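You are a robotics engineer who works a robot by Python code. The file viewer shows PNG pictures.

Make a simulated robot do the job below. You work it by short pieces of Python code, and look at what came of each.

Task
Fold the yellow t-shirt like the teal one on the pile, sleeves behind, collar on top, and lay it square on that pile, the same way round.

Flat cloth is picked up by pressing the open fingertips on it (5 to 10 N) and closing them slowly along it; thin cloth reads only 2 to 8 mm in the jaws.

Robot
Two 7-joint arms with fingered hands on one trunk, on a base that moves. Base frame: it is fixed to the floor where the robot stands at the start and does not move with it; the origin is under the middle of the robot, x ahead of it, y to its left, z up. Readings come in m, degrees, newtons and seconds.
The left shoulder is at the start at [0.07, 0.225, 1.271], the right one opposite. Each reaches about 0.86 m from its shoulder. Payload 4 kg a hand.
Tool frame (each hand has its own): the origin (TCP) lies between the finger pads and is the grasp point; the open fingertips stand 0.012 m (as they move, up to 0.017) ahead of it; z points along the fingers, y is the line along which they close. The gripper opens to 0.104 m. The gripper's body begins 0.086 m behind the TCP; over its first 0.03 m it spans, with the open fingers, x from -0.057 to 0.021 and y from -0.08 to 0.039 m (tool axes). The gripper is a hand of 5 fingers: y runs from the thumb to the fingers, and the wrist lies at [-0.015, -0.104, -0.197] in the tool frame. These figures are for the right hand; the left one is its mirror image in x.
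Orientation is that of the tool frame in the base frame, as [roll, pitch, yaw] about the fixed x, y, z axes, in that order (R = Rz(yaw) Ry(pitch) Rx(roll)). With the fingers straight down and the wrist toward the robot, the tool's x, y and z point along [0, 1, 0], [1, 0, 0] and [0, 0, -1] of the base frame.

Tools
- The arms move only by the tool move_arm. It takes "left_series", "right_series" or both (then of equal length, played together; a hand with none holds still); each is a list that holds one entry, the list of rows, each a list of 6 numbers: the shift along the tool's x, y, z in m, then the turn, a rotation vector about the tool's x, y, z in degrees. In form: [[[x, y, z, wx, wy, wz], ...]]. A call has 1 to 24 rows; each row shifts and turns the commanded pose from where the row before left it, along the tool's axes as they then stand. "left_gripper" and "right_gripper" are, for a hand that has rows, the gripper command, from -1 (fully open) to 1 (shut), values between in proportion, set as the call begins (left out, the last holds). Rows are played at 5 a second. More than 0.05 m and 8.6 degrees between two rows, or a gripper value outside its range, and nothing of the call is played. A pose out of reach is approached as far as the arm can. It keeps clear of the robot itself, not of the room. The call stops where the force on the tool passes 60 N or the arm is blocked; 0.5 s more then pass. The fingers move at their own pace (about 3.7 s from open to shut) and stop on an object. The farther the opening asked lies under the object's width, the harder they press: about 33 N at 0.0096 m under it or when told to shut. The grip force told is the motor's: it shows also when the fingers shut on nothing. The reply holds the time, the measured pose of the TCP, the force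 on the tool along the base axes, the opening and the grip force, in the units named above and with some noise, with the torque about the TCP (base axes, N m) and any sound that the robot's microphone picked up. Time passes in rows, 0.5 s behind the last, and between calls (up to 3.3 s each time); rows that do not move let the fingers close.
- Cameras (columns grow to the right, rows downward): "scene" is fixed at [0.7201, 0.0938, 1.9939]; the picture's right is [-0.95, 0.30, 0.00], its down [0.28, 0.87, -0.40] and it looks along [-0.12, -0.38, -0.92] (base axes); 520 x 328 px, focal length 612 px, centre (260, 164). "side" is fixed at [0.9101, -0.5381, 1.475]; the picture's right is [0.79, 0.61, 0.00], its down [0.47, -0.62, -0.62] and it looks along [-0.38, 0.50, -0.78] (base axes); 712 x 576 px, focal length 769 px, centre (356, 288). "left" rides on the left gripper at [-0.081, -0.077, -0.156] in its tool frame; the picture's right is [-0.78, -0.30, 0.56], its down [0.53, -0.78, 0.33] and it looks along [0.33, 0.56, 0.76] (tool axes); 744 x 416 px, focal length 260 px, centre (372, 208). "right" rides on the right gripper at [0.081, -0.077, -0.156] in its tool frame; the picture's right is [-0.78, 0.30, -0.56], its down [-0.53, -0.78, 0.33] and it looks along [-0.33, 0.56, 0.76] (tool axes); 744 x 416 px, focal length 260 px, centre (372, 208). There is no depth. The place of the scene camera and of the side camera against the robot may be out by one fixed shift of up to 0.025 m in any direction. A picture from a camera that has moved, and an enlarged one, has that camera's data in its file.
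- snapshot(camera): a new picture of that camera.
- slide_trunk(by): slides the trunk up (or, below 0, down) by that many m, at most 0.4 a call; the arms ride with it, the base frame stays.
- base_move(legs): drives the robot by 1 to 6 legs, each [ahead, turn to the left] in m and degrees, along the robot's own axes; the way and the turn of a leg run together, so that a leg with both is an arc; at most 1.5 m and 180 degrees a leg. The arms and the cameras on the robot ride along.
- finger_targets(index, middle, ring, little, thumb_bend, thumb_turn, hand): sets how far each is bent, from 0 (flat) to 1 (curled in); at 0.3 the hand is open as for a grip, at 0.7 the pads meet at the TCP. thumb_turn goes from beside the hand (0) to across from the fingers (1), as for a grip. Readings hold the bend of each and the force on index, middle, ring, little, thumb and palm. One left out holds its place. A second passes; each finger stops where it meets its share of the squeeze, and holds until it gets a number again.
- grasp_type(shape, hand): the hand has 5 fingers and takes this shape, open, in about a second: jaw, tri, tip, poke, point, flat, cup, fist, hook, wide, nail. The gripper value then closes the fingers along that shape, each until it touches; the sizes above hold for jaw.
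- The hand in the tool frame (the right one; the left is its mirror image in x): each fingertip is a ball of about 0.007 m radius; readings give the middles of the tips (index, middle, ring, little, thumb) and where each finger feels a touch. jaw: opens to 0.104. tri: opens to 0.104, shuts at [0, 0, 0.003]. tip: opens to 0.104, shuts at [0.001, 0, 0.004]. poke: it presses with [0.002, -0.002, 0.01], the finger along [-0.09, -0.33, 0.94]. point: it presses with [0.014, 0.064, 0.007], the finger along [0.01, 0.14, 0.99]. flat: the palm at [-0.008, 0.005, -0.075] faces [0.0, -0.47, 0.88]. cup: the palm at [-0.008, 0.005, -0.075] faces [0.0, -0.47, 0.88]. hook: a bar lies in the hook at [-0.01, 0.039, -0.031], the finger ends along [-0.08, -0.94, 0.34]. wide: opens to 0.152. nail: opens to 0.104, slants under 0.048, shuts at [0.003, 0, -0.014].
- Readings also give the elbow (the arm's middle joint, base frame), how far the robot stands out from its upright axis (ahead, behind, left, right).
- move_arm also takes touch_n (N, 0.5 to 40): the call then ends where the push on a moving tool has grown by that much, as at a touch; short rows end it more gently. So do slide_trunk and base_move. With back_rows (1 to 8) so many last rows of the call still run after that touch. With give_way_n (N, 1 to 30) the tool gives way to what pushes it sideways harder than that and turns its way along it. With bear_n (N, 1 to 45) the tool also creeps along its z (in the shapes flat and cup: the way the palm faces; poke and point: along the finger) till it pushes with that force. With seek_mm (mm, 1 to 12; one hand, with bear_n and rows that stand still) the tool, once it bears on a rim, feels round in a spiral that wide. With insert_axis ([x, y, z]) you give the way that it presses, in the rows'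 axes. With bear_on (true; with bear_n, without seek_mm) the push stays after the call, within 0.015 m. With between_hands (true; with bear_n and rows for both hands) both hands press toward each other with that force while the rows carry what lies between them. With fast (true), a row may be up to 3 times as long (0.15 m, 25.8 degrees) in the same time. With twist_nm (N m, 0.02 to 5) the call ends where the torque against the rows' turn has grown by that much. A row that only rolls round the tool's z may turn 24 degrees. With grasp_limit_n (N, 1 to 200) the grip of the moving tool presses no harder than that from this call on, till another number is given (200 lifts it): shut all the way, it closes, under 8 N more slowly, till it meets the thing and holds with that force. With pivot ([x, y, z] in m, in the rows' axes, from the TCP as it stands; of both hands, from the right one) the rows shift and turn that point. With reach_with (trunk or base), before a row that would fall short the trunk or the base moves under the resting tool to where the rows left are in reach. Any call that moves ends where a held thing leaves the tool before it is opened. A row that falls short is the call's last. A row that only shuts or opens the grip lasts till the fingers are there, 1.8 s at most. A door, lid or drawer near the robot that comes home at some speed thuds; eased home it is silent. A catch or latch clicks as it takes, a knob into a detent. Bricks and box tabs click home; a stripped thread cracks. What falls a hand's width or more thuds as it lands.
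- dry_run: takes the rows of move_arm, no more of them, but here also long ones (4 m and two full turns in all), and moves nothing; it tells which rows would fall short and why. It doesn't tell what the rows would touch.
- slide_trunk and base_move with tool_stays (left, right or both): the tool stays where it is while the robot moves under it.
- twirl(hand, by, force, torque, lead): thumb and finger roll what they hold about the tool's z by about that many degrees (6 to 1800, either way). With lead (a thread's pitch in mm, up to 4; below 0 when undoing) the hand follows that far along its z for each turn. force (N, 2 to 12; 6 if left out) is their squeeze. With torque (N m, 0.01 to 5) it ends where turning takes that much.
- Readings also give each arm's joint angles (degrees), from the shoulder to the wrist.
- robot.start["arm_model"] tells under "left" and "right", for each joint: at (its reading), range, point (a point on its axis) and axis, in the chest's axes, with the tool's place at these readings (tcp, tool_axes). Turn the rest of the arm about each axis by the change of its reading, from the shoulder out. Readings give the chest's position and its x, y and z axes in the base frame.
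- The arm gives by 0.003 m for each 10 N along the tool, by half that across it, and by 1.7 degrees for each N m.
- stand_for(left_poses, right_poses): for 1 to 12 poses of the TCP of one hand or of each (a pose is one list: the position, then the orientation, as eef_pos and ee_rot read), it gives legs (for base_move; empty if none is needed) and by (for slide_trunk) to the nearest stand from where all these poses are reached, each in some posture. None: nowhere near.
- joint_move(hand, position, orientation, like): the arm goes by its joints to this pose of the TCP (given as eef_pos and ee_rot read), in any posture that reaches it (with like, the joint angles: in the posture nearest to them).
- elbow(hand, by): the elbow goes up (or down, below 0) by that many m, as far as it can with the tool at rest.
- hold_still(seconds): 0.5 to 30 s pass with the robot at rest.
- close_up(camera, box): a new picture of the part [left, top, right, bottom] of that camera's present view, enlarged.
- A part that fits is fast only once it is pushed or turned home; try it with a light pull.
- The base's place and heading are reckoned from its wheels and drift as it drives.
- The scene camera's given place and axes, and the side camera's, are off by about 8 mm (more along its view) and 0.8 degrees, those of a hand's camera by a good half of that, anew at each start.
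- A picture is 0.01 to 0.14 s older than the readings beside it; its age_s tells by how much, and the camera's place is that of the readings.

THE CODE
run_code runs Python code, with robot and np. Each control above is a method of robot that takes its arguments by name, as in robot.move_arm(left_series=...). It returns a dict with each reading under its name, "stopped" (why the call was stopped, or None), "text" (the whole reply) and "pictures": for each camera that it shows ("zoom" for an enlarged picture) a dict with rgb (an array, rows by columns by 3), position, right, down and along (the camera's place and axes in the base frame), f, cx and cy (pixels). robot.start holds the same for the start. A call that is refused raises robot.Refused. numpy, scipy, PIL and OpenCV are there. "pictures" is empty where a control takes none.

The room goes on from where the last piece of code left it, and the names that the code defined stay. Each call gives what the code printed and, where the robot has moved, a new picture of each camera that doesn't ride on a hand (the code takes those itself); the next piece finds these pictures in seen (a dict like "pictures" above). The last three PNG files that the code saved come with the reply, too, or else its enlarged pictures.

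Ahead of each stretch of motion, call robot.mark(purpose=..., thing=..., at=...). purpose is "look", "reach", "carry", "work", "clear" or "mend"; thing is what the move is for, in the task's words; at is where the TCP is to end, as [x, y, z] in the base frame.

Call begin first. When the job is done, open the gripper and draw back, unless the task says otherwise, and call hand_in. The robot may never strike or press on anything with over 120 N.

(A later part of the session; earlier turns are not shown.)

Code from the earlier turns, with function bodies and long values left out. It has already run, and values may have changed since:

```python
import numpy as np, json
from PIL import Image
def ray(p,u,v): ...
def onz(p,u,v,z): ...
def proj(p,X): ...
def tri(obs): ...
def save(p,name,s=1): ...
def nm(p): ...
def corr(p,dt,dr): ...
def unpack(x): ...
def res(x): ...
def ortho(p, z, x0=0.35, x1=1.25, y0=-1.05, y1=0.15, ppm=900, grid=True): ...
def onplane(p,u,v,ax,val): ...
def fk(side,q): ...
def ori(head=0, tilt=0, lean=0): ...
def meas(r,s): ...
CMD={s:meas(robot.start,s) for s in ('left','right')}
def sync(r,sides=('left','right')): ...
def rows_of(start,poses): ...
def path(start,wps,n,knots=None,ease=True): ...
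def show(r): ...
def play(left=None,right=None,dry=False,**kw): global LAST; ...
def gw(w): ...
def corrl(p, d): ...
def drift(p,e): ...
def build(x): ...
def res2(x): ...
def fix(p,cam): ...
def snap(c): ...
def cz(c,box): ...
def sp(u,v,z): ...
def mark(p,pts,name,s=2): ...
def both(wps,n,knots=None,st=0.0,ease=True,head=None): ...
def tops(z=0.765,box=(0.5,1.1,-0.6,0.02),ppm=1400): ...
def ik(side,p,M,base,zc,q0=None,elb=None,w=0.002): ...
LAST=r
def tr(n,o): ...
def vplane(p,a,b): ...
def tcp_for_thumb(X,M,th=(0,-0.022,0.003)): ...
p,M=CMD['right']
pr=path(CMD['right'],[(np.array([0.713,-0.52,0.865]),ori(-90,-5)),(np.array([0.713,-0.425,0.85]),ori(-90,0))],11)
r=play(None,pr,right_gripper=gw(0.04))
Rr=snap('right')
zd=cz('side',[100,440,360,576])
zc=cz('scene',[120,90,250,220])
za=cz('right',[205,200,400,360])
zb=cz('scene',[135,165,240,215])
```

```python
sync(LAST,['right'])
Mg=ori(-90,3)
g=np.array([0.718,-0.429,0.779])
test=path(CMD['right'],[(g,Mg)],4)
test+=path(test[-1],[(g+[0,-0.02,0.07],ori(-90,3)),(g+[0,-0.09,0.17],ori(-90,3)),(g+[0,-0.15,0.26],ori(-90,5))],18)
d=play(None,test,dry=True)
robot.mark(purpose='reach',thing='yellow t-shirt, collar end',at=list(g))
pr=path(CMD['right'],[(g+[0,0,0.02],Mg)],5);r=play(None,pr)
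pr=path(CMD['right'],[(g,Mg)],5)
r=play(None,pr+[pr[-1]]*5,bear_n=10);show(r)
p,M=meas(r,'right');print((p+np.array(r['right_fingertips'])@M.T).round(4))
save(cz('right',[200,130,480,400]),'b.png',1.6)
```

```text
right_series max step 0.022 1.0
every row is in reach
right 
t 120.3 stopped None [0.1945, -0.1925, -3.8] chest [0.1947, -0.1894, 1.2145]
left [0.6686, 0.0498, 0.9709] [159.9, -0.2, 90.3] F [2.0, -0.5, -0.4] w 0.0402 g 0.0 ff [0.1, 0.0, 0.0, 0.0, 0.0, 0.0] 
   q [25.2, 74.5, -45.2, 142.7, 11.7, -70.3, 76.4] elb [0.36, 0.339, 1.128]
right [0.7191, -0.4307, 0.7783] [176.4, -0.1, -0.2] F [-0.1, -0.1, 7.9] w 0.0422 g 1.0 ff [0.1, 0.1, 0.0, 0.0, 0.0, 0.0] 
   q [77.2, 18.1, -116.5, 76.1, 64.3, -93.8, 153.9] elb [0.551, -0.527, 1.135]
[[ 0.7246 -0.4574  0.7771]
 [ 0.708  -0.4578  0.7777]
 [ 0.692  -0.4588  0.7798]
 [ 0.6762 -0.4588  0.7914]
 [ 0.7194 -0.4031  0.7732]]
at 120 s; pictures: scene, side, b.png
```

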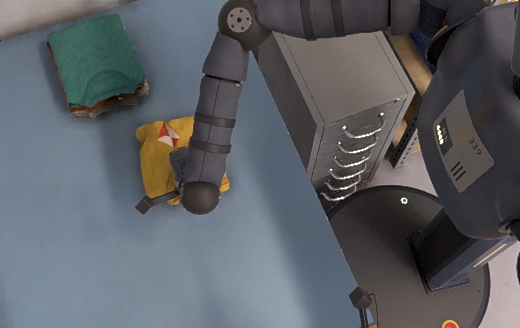

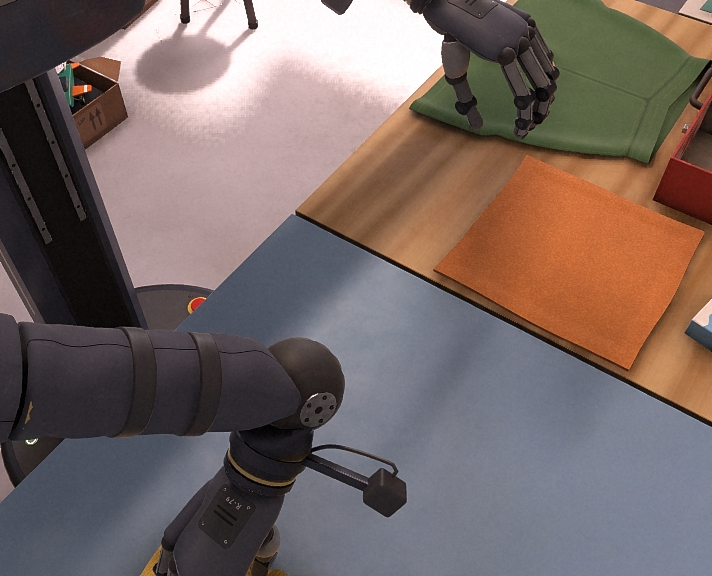

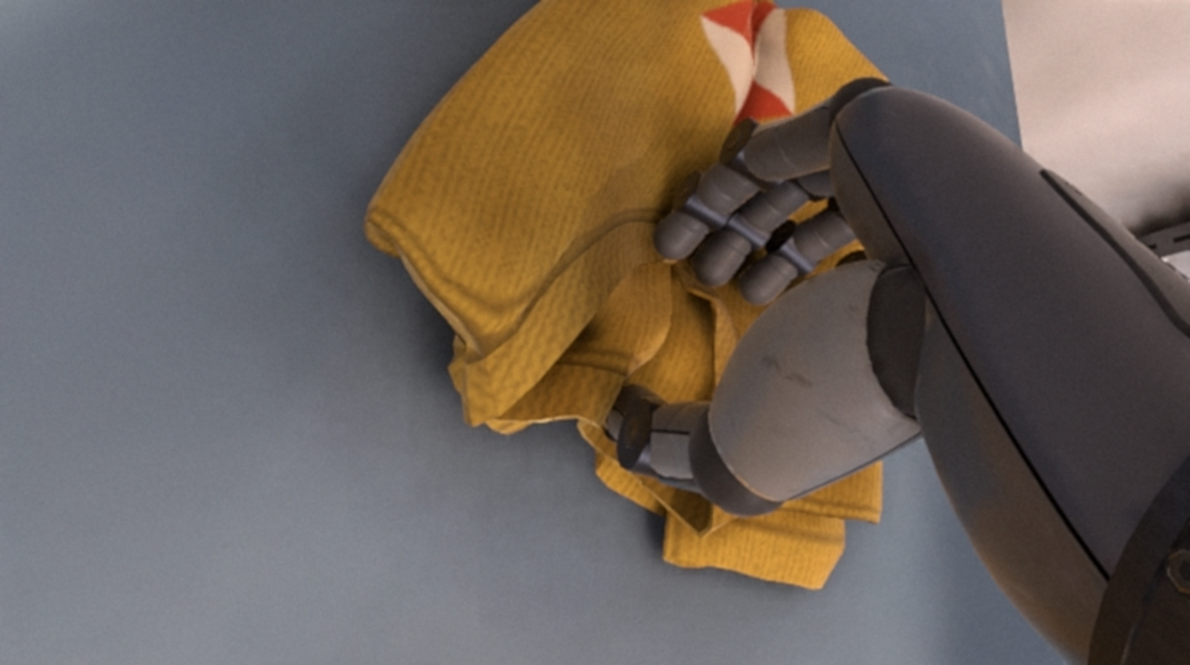

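```python
robot.mark(purpose='work',thing='yellow t-shirt, pinch collar and hem',at=list(CMD['right'][0]))
r=play(None,[CMD['right']]*10,bear_n=9,right_gripper=1);show(r)
p,M=meas(r,'right');print(r['right_fingertips'])
save(cz('right',[200,80,480,400]),'b.png',1.6);save(cz('scene',[120,90,250,220]),'a.png',2)
```

```text
t 123.0 stopped None [0.1945, -0.1925, -3.8] chest [0.1945, -0.1891, 1.2146]
left [0.6685, 0.05, 0.971] [159.9, -0.2, 90.3] F [2.1, -0.3, -0.6] w 0.0402 g 0.0 ff [0.1, 0.0, 0.0, 0.0, 0.0, 0.0] 
   q [25.2, 74.5, -45.2, 142.7, 11.7, -70.3, 76.4] elb [0.36, 0.339, 1.128]
right [0.7195, -0.4302, 0.779] [176.4, -0.1, -0.2] F [0.3, -0.9, 9.9] w 0.0046 g 32.6 ff [0.0, 0.0, 0.1, 0.1, 0.1, 0.1] 
   q [77.2, 18.1, -116.3, 76.1, 64.3, -93.8, 153.8] elb [0.551, -0.527, 1.135]
[[0.0081, 0.0117, 0.0042], [-0.0119, 0.0108, 0.0035], [-0.0277, 0.004, 0.0], [-0.0422, 0.0054, -0.012], [-0.001, 0.0054, -0.004]]
at 124 s; pictures: scene, side, b.png, a.png
```

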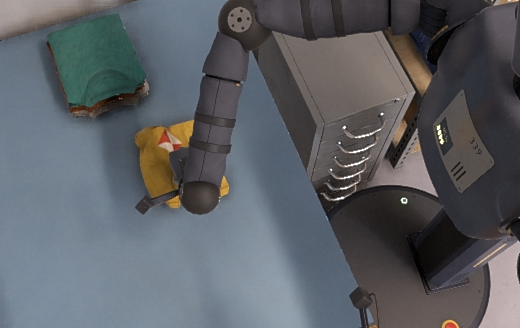

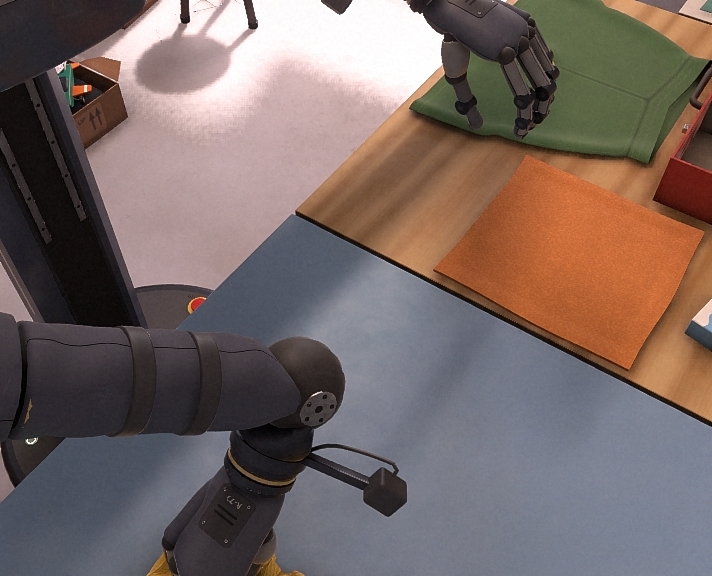

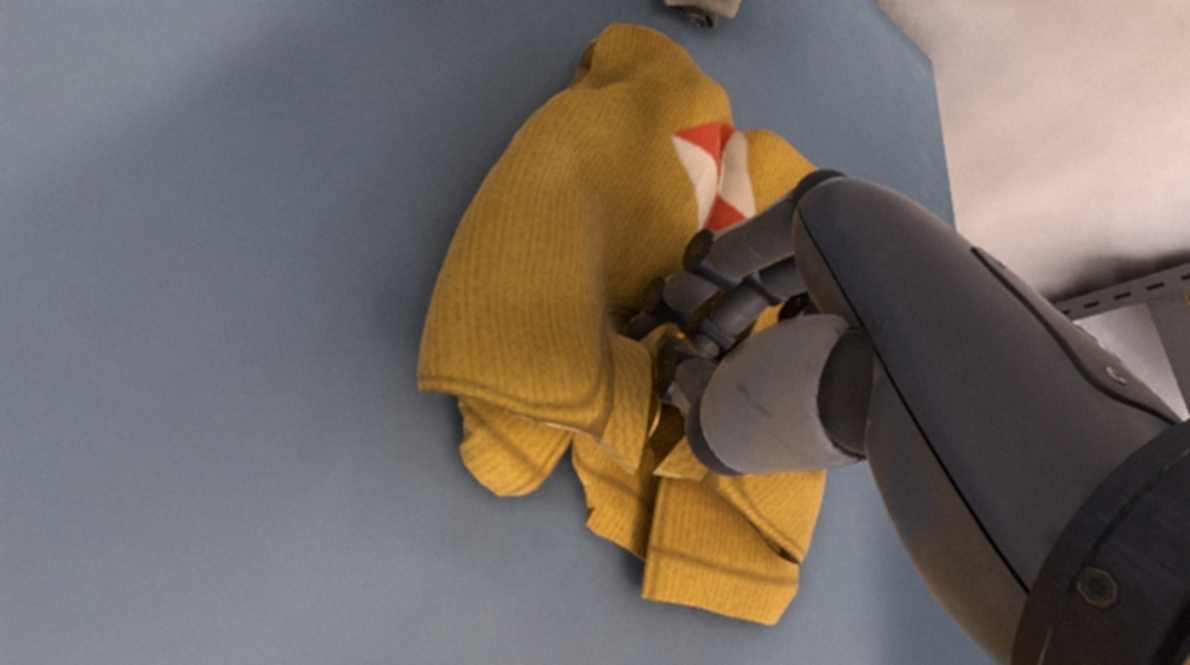

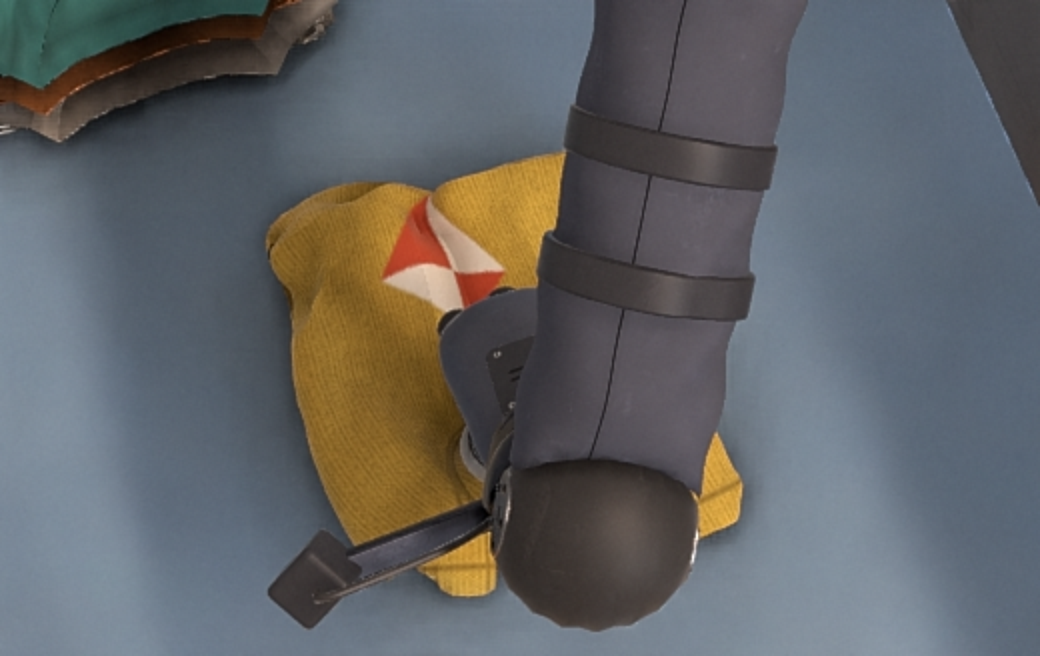

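```python
sync(LAST,['right'])
p,M=CMD['right'];G4=p.copy()
pr=path(CMD['right'],[(p+[0,0.002,0.028],ori(-90,8)),(p+[-0.004,0.022,0.05],ori(-90,18))],9)
d=play(None,pr,dry=True)
robot.mark(purpose='mend',thing='yellow t-shirt, draw the top half straight',at=list(pr[-1][0]))
r=play(None,pr);show(r)
save(snap('right'),'b.png',1.6);zc=cz('scene',[120,100,250,230]);save(zc,'a.png',2);save(cz('side',[60,400,380,576]),'c.png',1.5)
```

```text
right_series max step 0.008 2.4
every row is in reach
right 
t 129.2 stopped None [0.1945, -0.1925, -3.8] chest [0.1954, -0.1895, 1.2145]
left [0.6692, 0.0497, 0.9708] [159.9, -0.2, 90.3] F [2.1, -0.6, -0.8] w 0.0402 g 0.1 ff [0.0, 0.1, 0.0, 0.0, 0.0, 0.1] 
   q [25.3, 74.5, -45.2, 142.7, 11.7, -70.3, 76.4] elb [0.36, 0.339, 1.128]
right [0.7143, -0.4079, 0.8255] [162.4, 0.3, 0.2] F [1.8, -0.2, 0.9] w 0.0036 g 32.6 ff [0.0, 0.0, 0.0, 0.0, 0.0, 0.0] 
   q [79.2, 9.4, -117.9, 74.2, 64.8, -109.1, 156.5] elb [0.566, -0.479, 1.144]
at 130 s; pictures: scene, side, b.png, a.png, c.png
```

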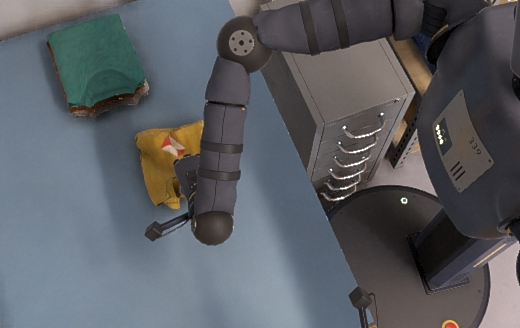

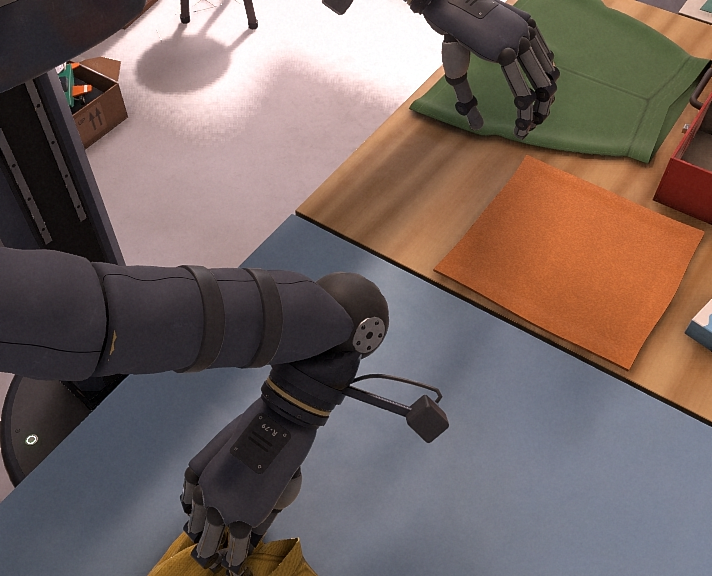

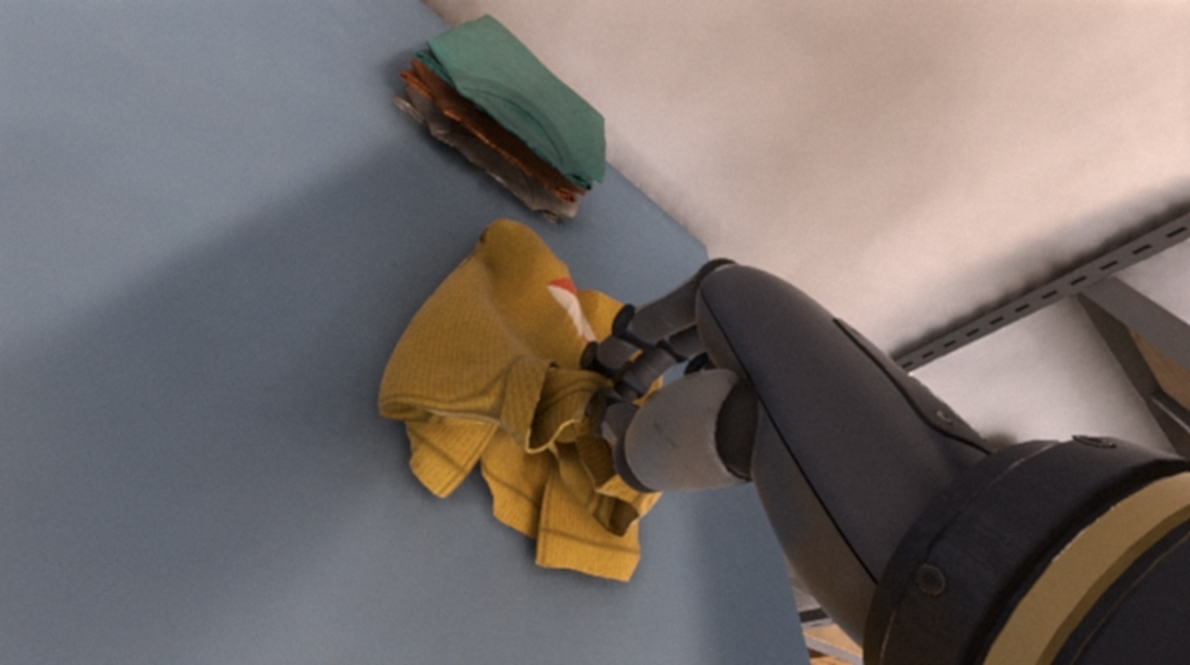

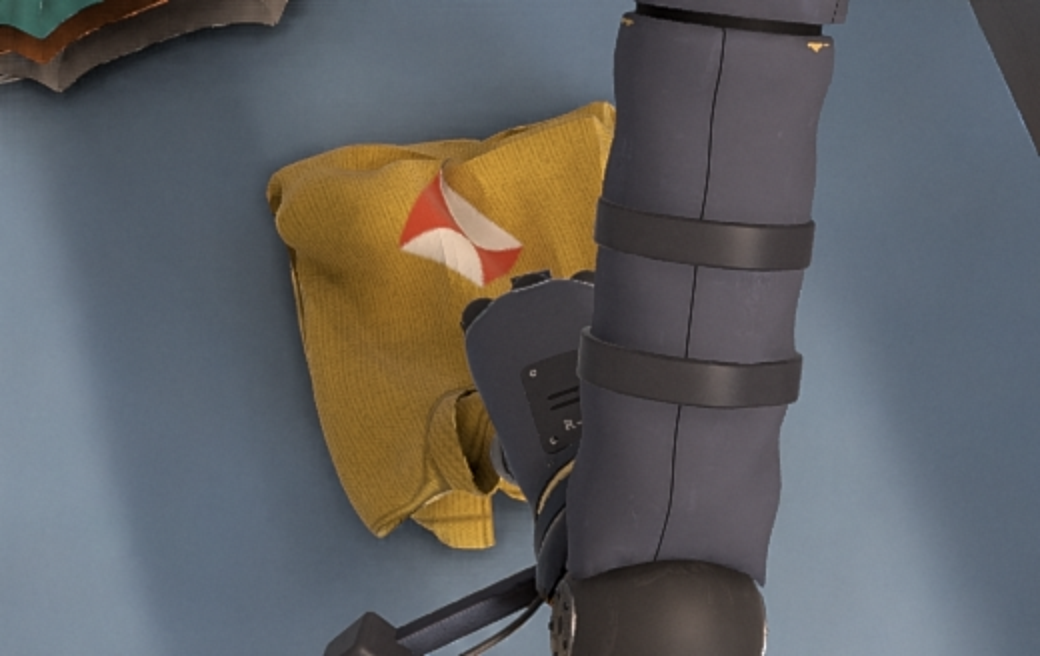

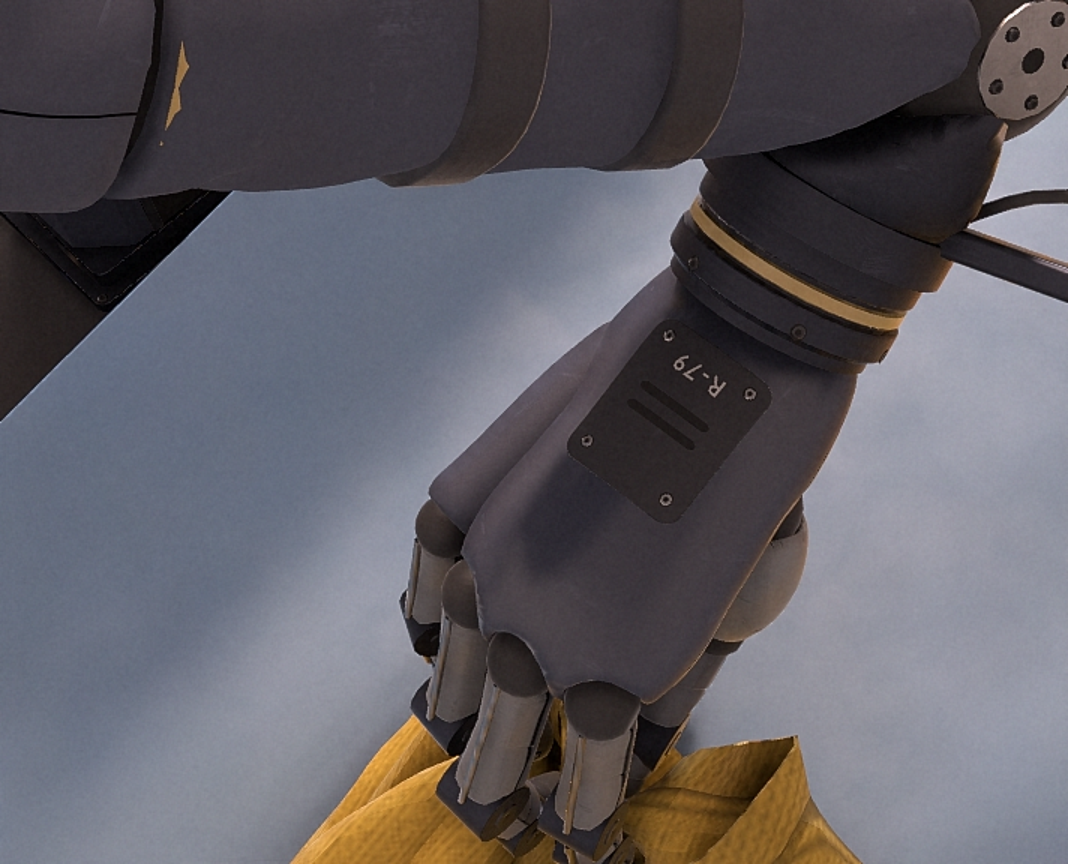

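```python
sync(LAST,['right'])
pr=path(CMD['right'],[(np.array([0.707,-0.408,0.795]),ori(-90,16))],6)
robot.mark(purpose='mend',thing='yellow t-shirt, lay the collar down',at=list(pr[-1][0]))
r=play(None,pr)
pr=path(CMD['right'],[(np.array([0.707,-0.385,0.797]),ori(-90,12)),(np.array([0.707,-0.365,0.812]),ori(-90,10)),(np.array([0.705,-0.365,0.86]),ori(-75,6))],13,knots=[0,5,9,13],ease=False)
d=play(None,pr,dry=True)
robot.mark(purpose='clear',thing='yellow t-shirt',at=list(pr[-1][0]))
r=play(None,pr,right_gripper=gw(0.05));show(r)
Rr=snap('right');save(Rr,'b.png',1.6);zc=cz('scene',[120,100,250,230]);save(zc,'a.png',2)
Image.fromarray(np.hstack([ortho(p,0.778,0.59,0.83,-0.60,-0.32,2800) for p in (cz('right',[230,40,480,360]),zc)])).save('c.png')
```

```text
right_series max step 0.016 3.9
every row is in reach
right 
t 134.8 stopped None [0.1945, -0.1925, -3.8] chest [0.195, -0.1896, 1.2151]
left [0.6689, 0.0496, 0.9708] [159.9, -0.2, 90.3] F [2.7, -0.6, -0.6] w 0.0402 g 0.0 ff [0.0, 0.0, 0.0, 0.1, 0.0, 0.0] 
   q [25.2, 74.5, -45.2, 142.6, 11.6, -70.2, 76.4] elb [0.36, 0.339, 1.129]
right [0.7041, -0.3653, 0.8605] [173.7, -0.3, 14.8] F [1.4, 0.6, 0.3] w 0.0504 g 0.0 ff [0.0, 0.0, 0.0, 0.1, 0.1, 0.1] 
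   q [85.4, 15.3, -114.7, 91.9, 63.4, -102.6, 152.5] elb [0.564, -0.512, 1.181]
at 135 s; pictures: scene, side, b.png, a.png, c.png
```

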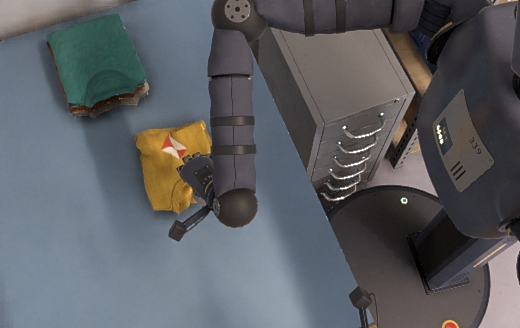

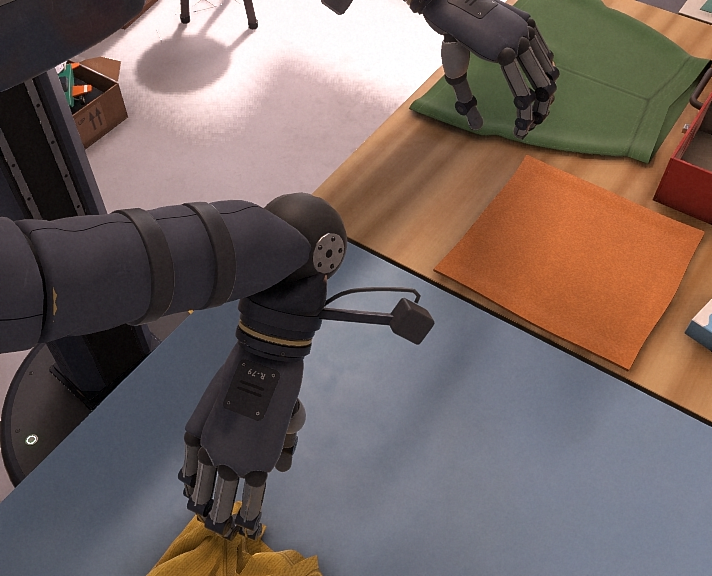

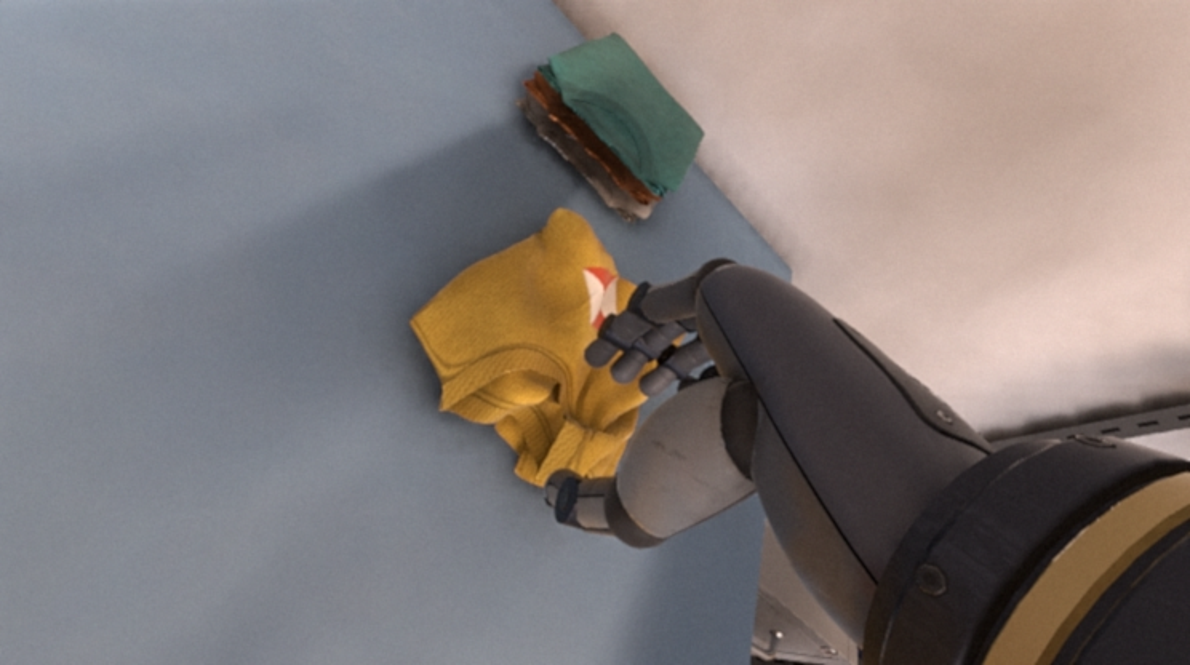

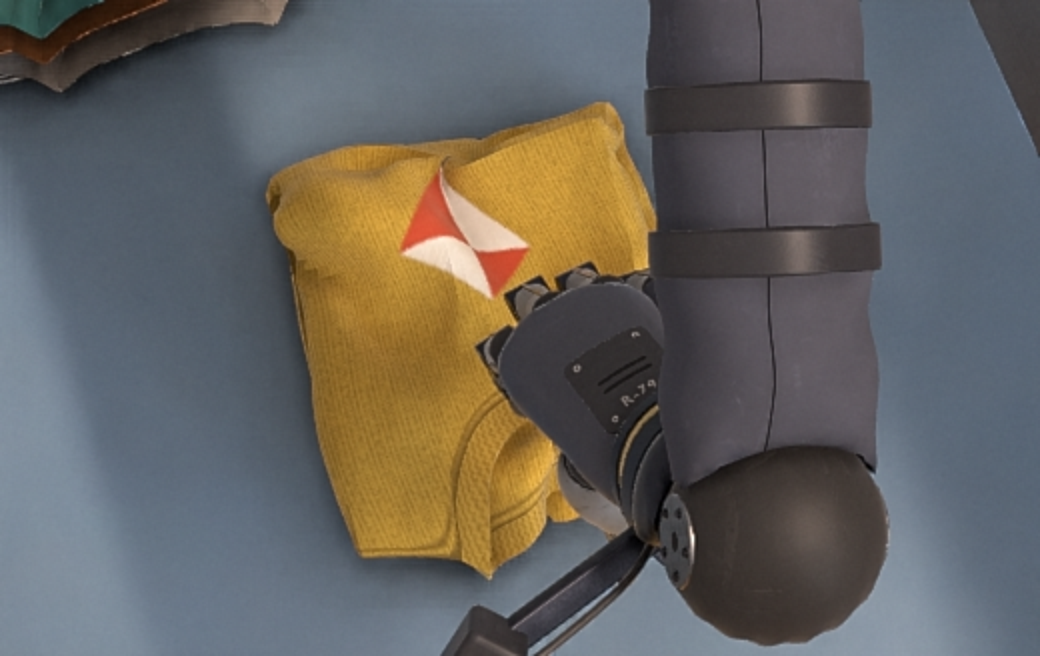

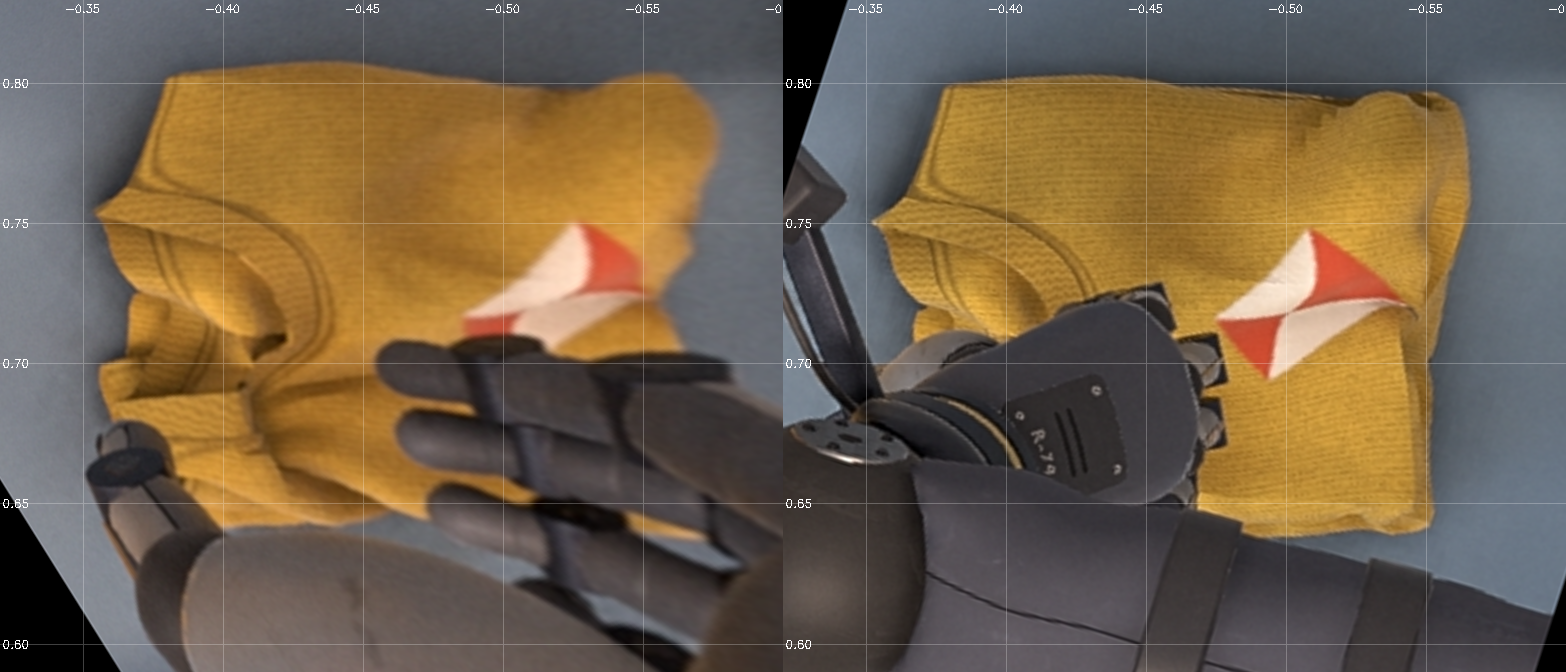

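```python
sync(LAST,['right'])
g=np.array([0.714,-0.39,0.85])
pr=path(CMD['right'],[(g,ori(0,0))],13)
d=play(None,pr,dry=True)
robot.mark(purpose='mend',thing='yellow t-shirt, spread the collar',at=list(g))
r=play(None,pr,right_gripper=gw(0.075));show(r)
Rr=snap('right');save(Rr,'b.png',1.6);zc=cz('scene',[120,100,250,230]);save(zc,'a.png',2)
Image.fromarray(np.hstack([ortho(p,0.778,0.59,0.83,-0.60,-0.32,2800) for p in (Rr,zc)])).save('c.png')
```

```text
right_series max step 0.003 7.2
every row is in reach
right 
t 137.7 stopped None [0.1945, -0.1925, -3.8] chest [0.1953, -0.1894, 1.2162]
left [0.6691, 0.0499, 0.9706] [159.9, -0.2, 90.3] F [2.2, -1.4, -1.1] w 0.0402 g 0.0 ff [0.0, 0.1, 0.0, 0.0, 0.1, 0.1] 
   q [25.0, 74.4, -45.4, 142.6, 11.3, -70.1, 76.5] elb [0.36, 0.339, 1.13]
right [0.7153, -0.3902, 0.8495] [-179.8, 0.1, 90.1] F [0.3, 0.8, 1.0] w 0.0732 g 0.0 ff [0.1, 0.0, 0.0, 0.0, 0.0, 0.0] 
   q [92.2, 40.6, -125.0, 109.9, 34.3, -51.9, 94.3] elb [0.495, -0.64, 1.215]
at 138 s; pictures: scene, side, b.png, a.png, c.png
```

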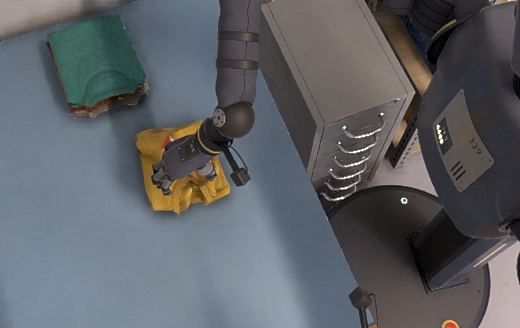

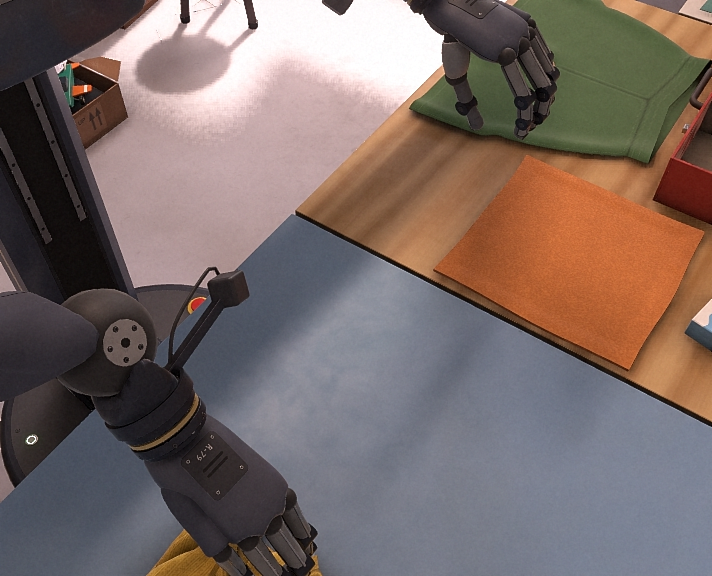

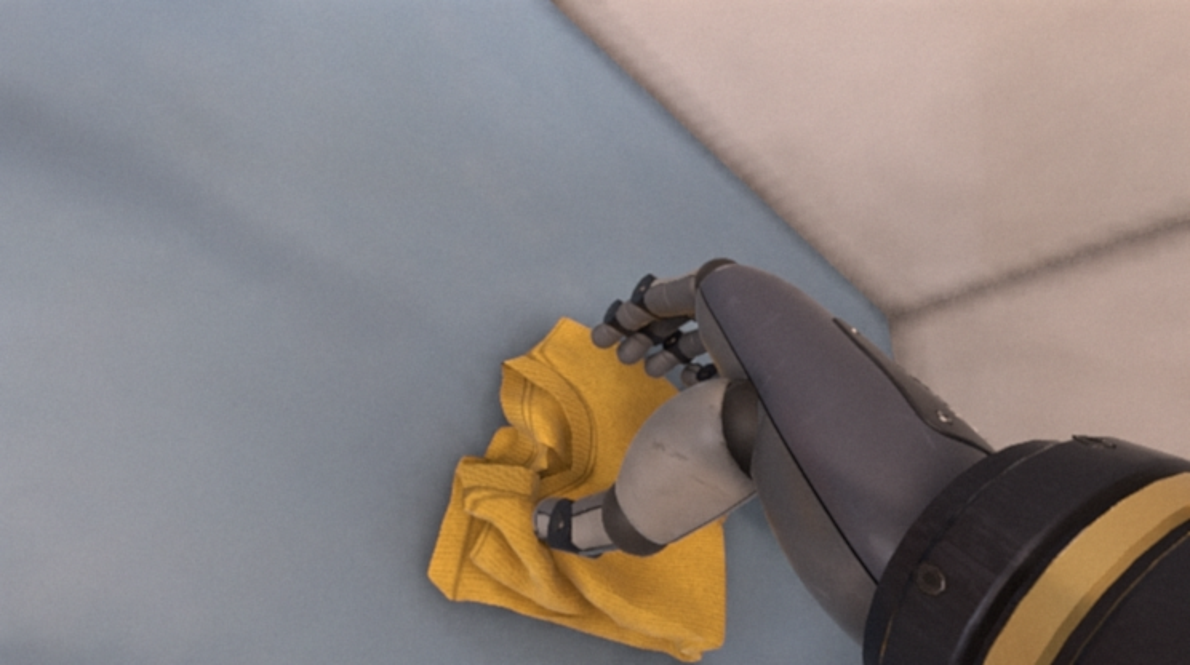

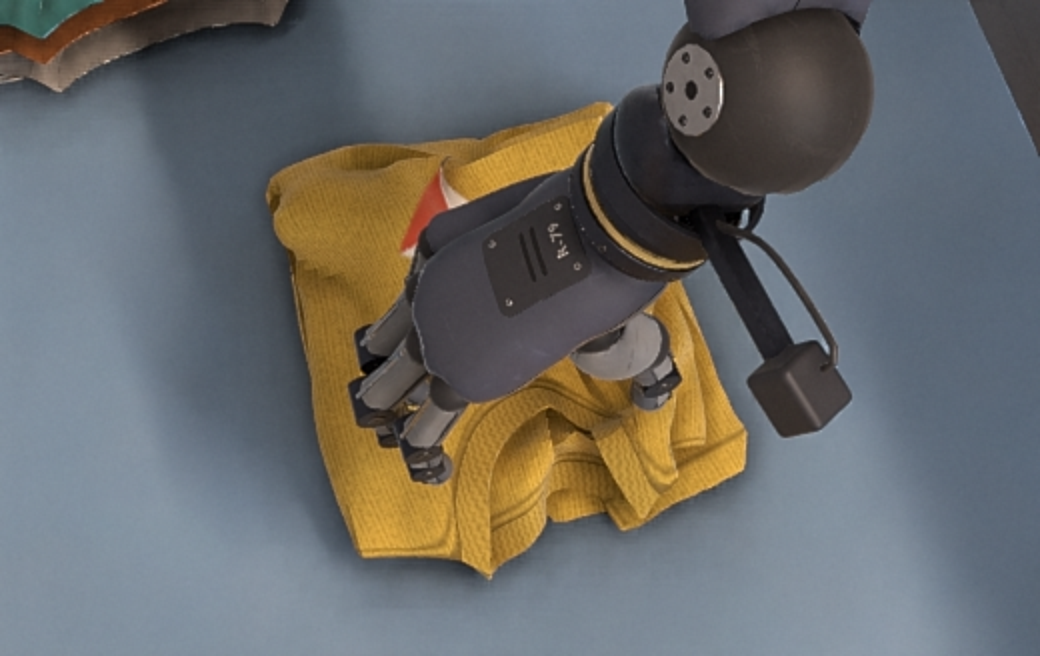

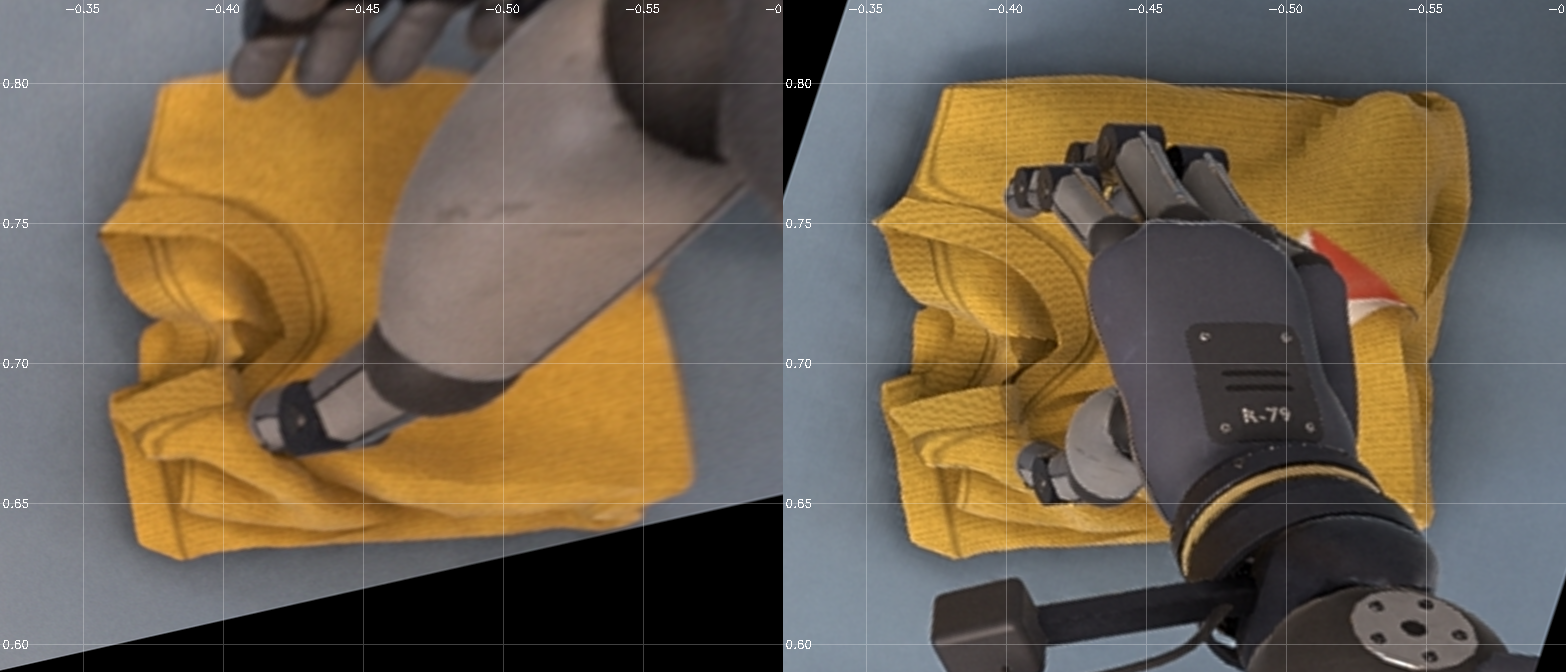

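```python
g=np.array([0.7015,-0.397,0.783])
robot.mark(purpose='work',thing='yellow t-shirt, spread the collar',at=[0.691,-0.397,0.783])
pr=path(CMD['right'],[(g+[0,0,0.025],ori(0,0)),(g,ori(0,0))],9)
r=play(None,pr,touch_n=8);show(r)
save(cz('right',[230,130,500,416]),'c.png',1.5)
p,M=CMD['right']
pr=path(CMD['right'],[(p+[-0.011,0.002,0],M)],4,ease=False)
r=play(None,pr+[pr[-1]],right_gripper=gw(0.1));show(r)
save(cz('right',[230,130,500,416]),'b.png',1.5);zc=cz('scene',[120,100,250,230]);save(zc,'a.png',2)
```

```text
t 141.0 stopped None [0.1945, -0.1925, -3.8] chest [0.1951, -0.1897, 1.2149]
left [0.6689, 0.0496, 0.9709] [159.9, -0.2, 90.3] F [2.5, -1.4, -1.3] w 0.0402 g 0.0 ff [0.0, 0.0, 0.0, 0.0, 0.1, 0.0] 
   q [25.2, 74.5, -45.2, 142.7, 11.6, -70.2, 76.4] elb [0.36, 0.339, 1.129]
right [0.7026, -0.3969, 0.7831] [-179.8, 0.0, 90.0] F [0.8, -0.4, 3.4] w 0.0736 g 0.0 ff [0.1, 0.0, 0.0, 0.0, 0.0, 0.1] 
   q [80.7, 40.6, -122.6, 105.1, 23.9, -50.7, 97.5] elb [0.49, -0.639, 1.162]
t 142.7 stopped None [0.1945, -0.1925, -3.8] chest [0.1952, -0.1897, 1.2148]
left [0.669, 0.0496, 0.9709] [159.9, -0.2, 90.3] F [2.5, -1.3, -1.1] w 0.0402 g 0.1 ff [0.0, 0.1, 0.0, 0.0, 0.0, 0.0] 
   q [25.2, 74.5, -45.2, 142.7, 11.6, -70.2, 76.4] elb [0.36, 0.339, 1.129]
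right [0.6914, -0.395, 0.7825] [-179.8, 0.0, 90.0] F [1.6, -0.9, 2.0] w 0.1 g 0.1 ff [0.0, 0.0, 0.0, 0.0, 0.0, 0.1] 
   q [80.0, 41.4, -122.4, 107.2, 22.5, -52.3, 98.4] elb [0.486, -0.643, 1.159]
at 143 s; pictures: scene, side, c.png, b.png, a.png
```

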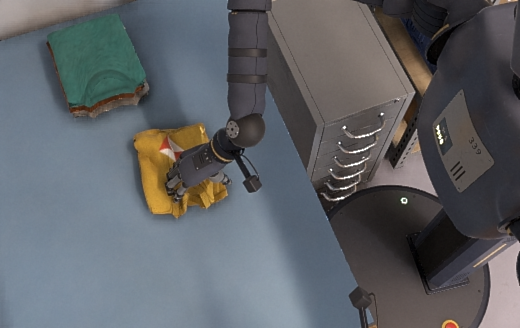

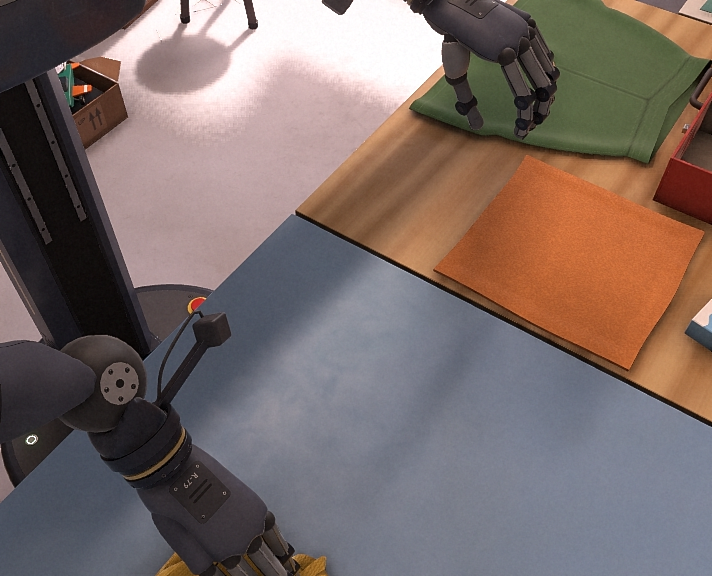

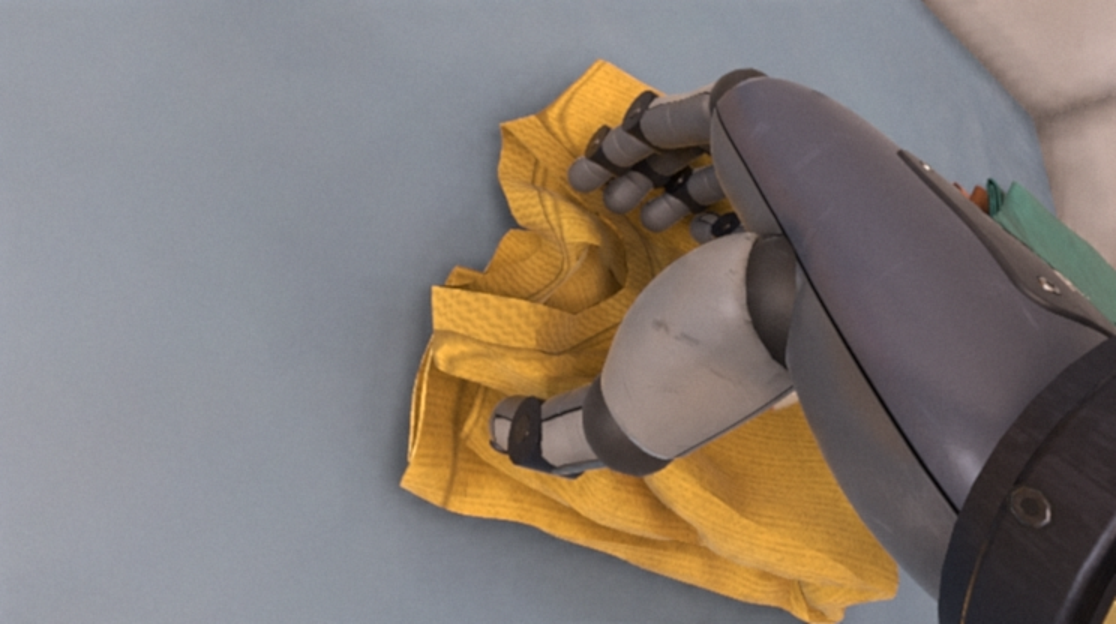

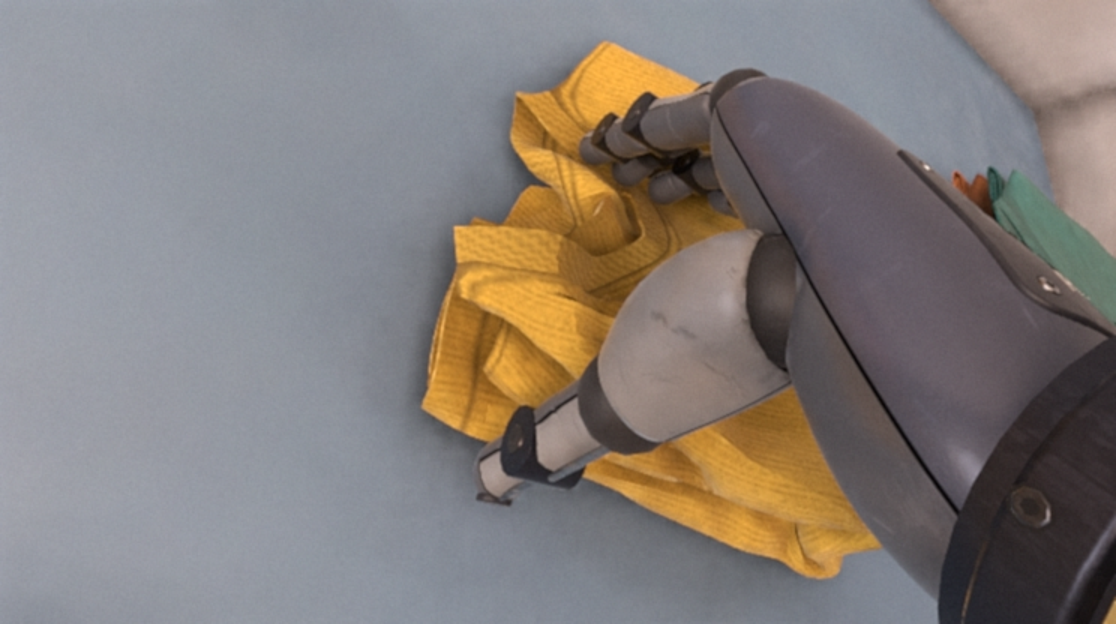

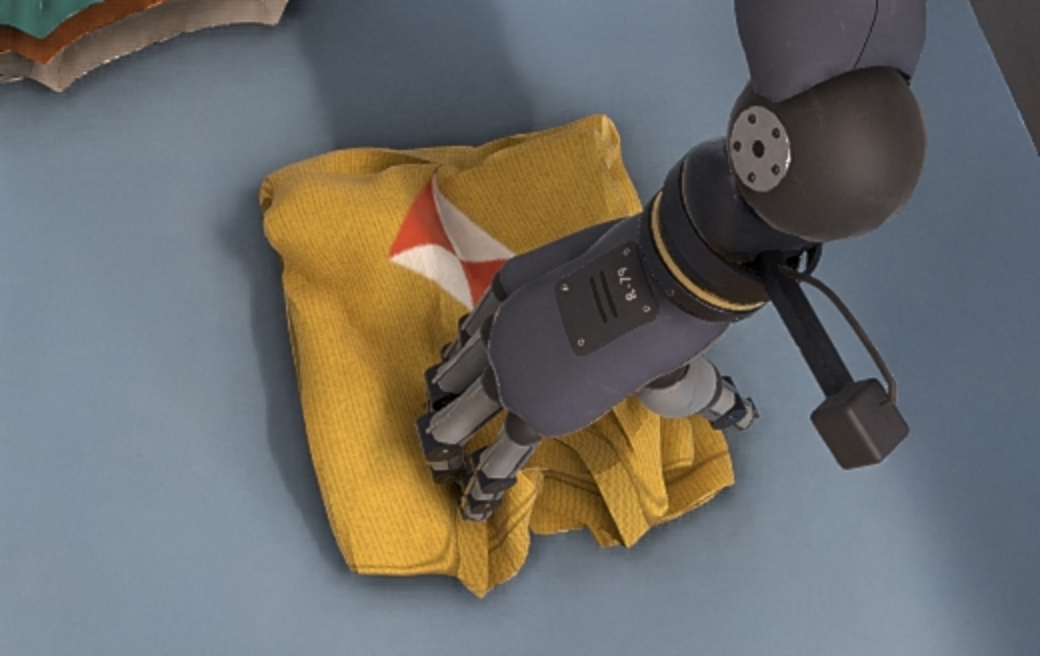

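```python
sync(LAST)
p,M=CMD['right']
gr=np.array([0.662,-0.388,0.835]);gl=np.array([0.788,-0.385,0.845])
pr=path(CMD['right'],[(p+[0,0,0.035],M),(gr,ori(5,0))],8);pr+=[pr[-1]]*12
pl=path(CMD['left'],[(np.array([0.76,-0.17,0.93]),ori(-45,14)),(gl,ori(-82,12))],20)
d=play(pl,pr,dry=True)
if 'every row is in reach' in d['text']:
    robot.mark(purpose='mend',thing='yellow t-shirt, both shoulders',at=list(gr))
    r=play(pl[:3],pr[:3])
    r=play(pl[3:],pr[3:],left_gripper=gw(0.01),right_gripper=gw(0.03));show(r)
    Rr=snap('right');save(Rr,'b.png',1.6);Ll=snap('left');save(Ll,'a.png',1.6)
    Image.fromarray(np.hstack([ortho(p,0.778,0.59,0.83,-0.60,-0.32,2800) for p in (Rr,Ll)])).save('c.png')
```

```text
left_series max step 0.029 5.5
right_series max step 0.011 1.4
every row is in reach
left 
t 148.0 stopped None [0.1945, -0.1925, -3.8] chest [0.1952, -0.1895, 1.2153]
left [0.7875, -0.3855, 0.8445] [168.0, 0.1, 8.1] F [0.2, 0.4, -0.6] w 0.01 g 0.1 ff [0.0, 0.1, 0.2, 0.0, 0.0, 0.0] 
   q [60.7, -1.9, -69.6, 46.4, 89.7, -45.7, -49.1] elb [0.569, -0.021, 1.06]
right [0.6617, -0.388, 0.8351] [-180.0, 0.1, 95.3] F [2.2, 0.0, 1.4] w 0.0292 g 0.0 ff [0.0, 0.1, 0.1, 0.1, 0.0, 0.1] 
   q [86.6, 46.7, -123.1, 118.9, 25.2, -54.7, 93.2] elb [0.469, -0.664, 1.19]
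at 148 s; pictures: scene, side, b.png, a.png, c.png
```

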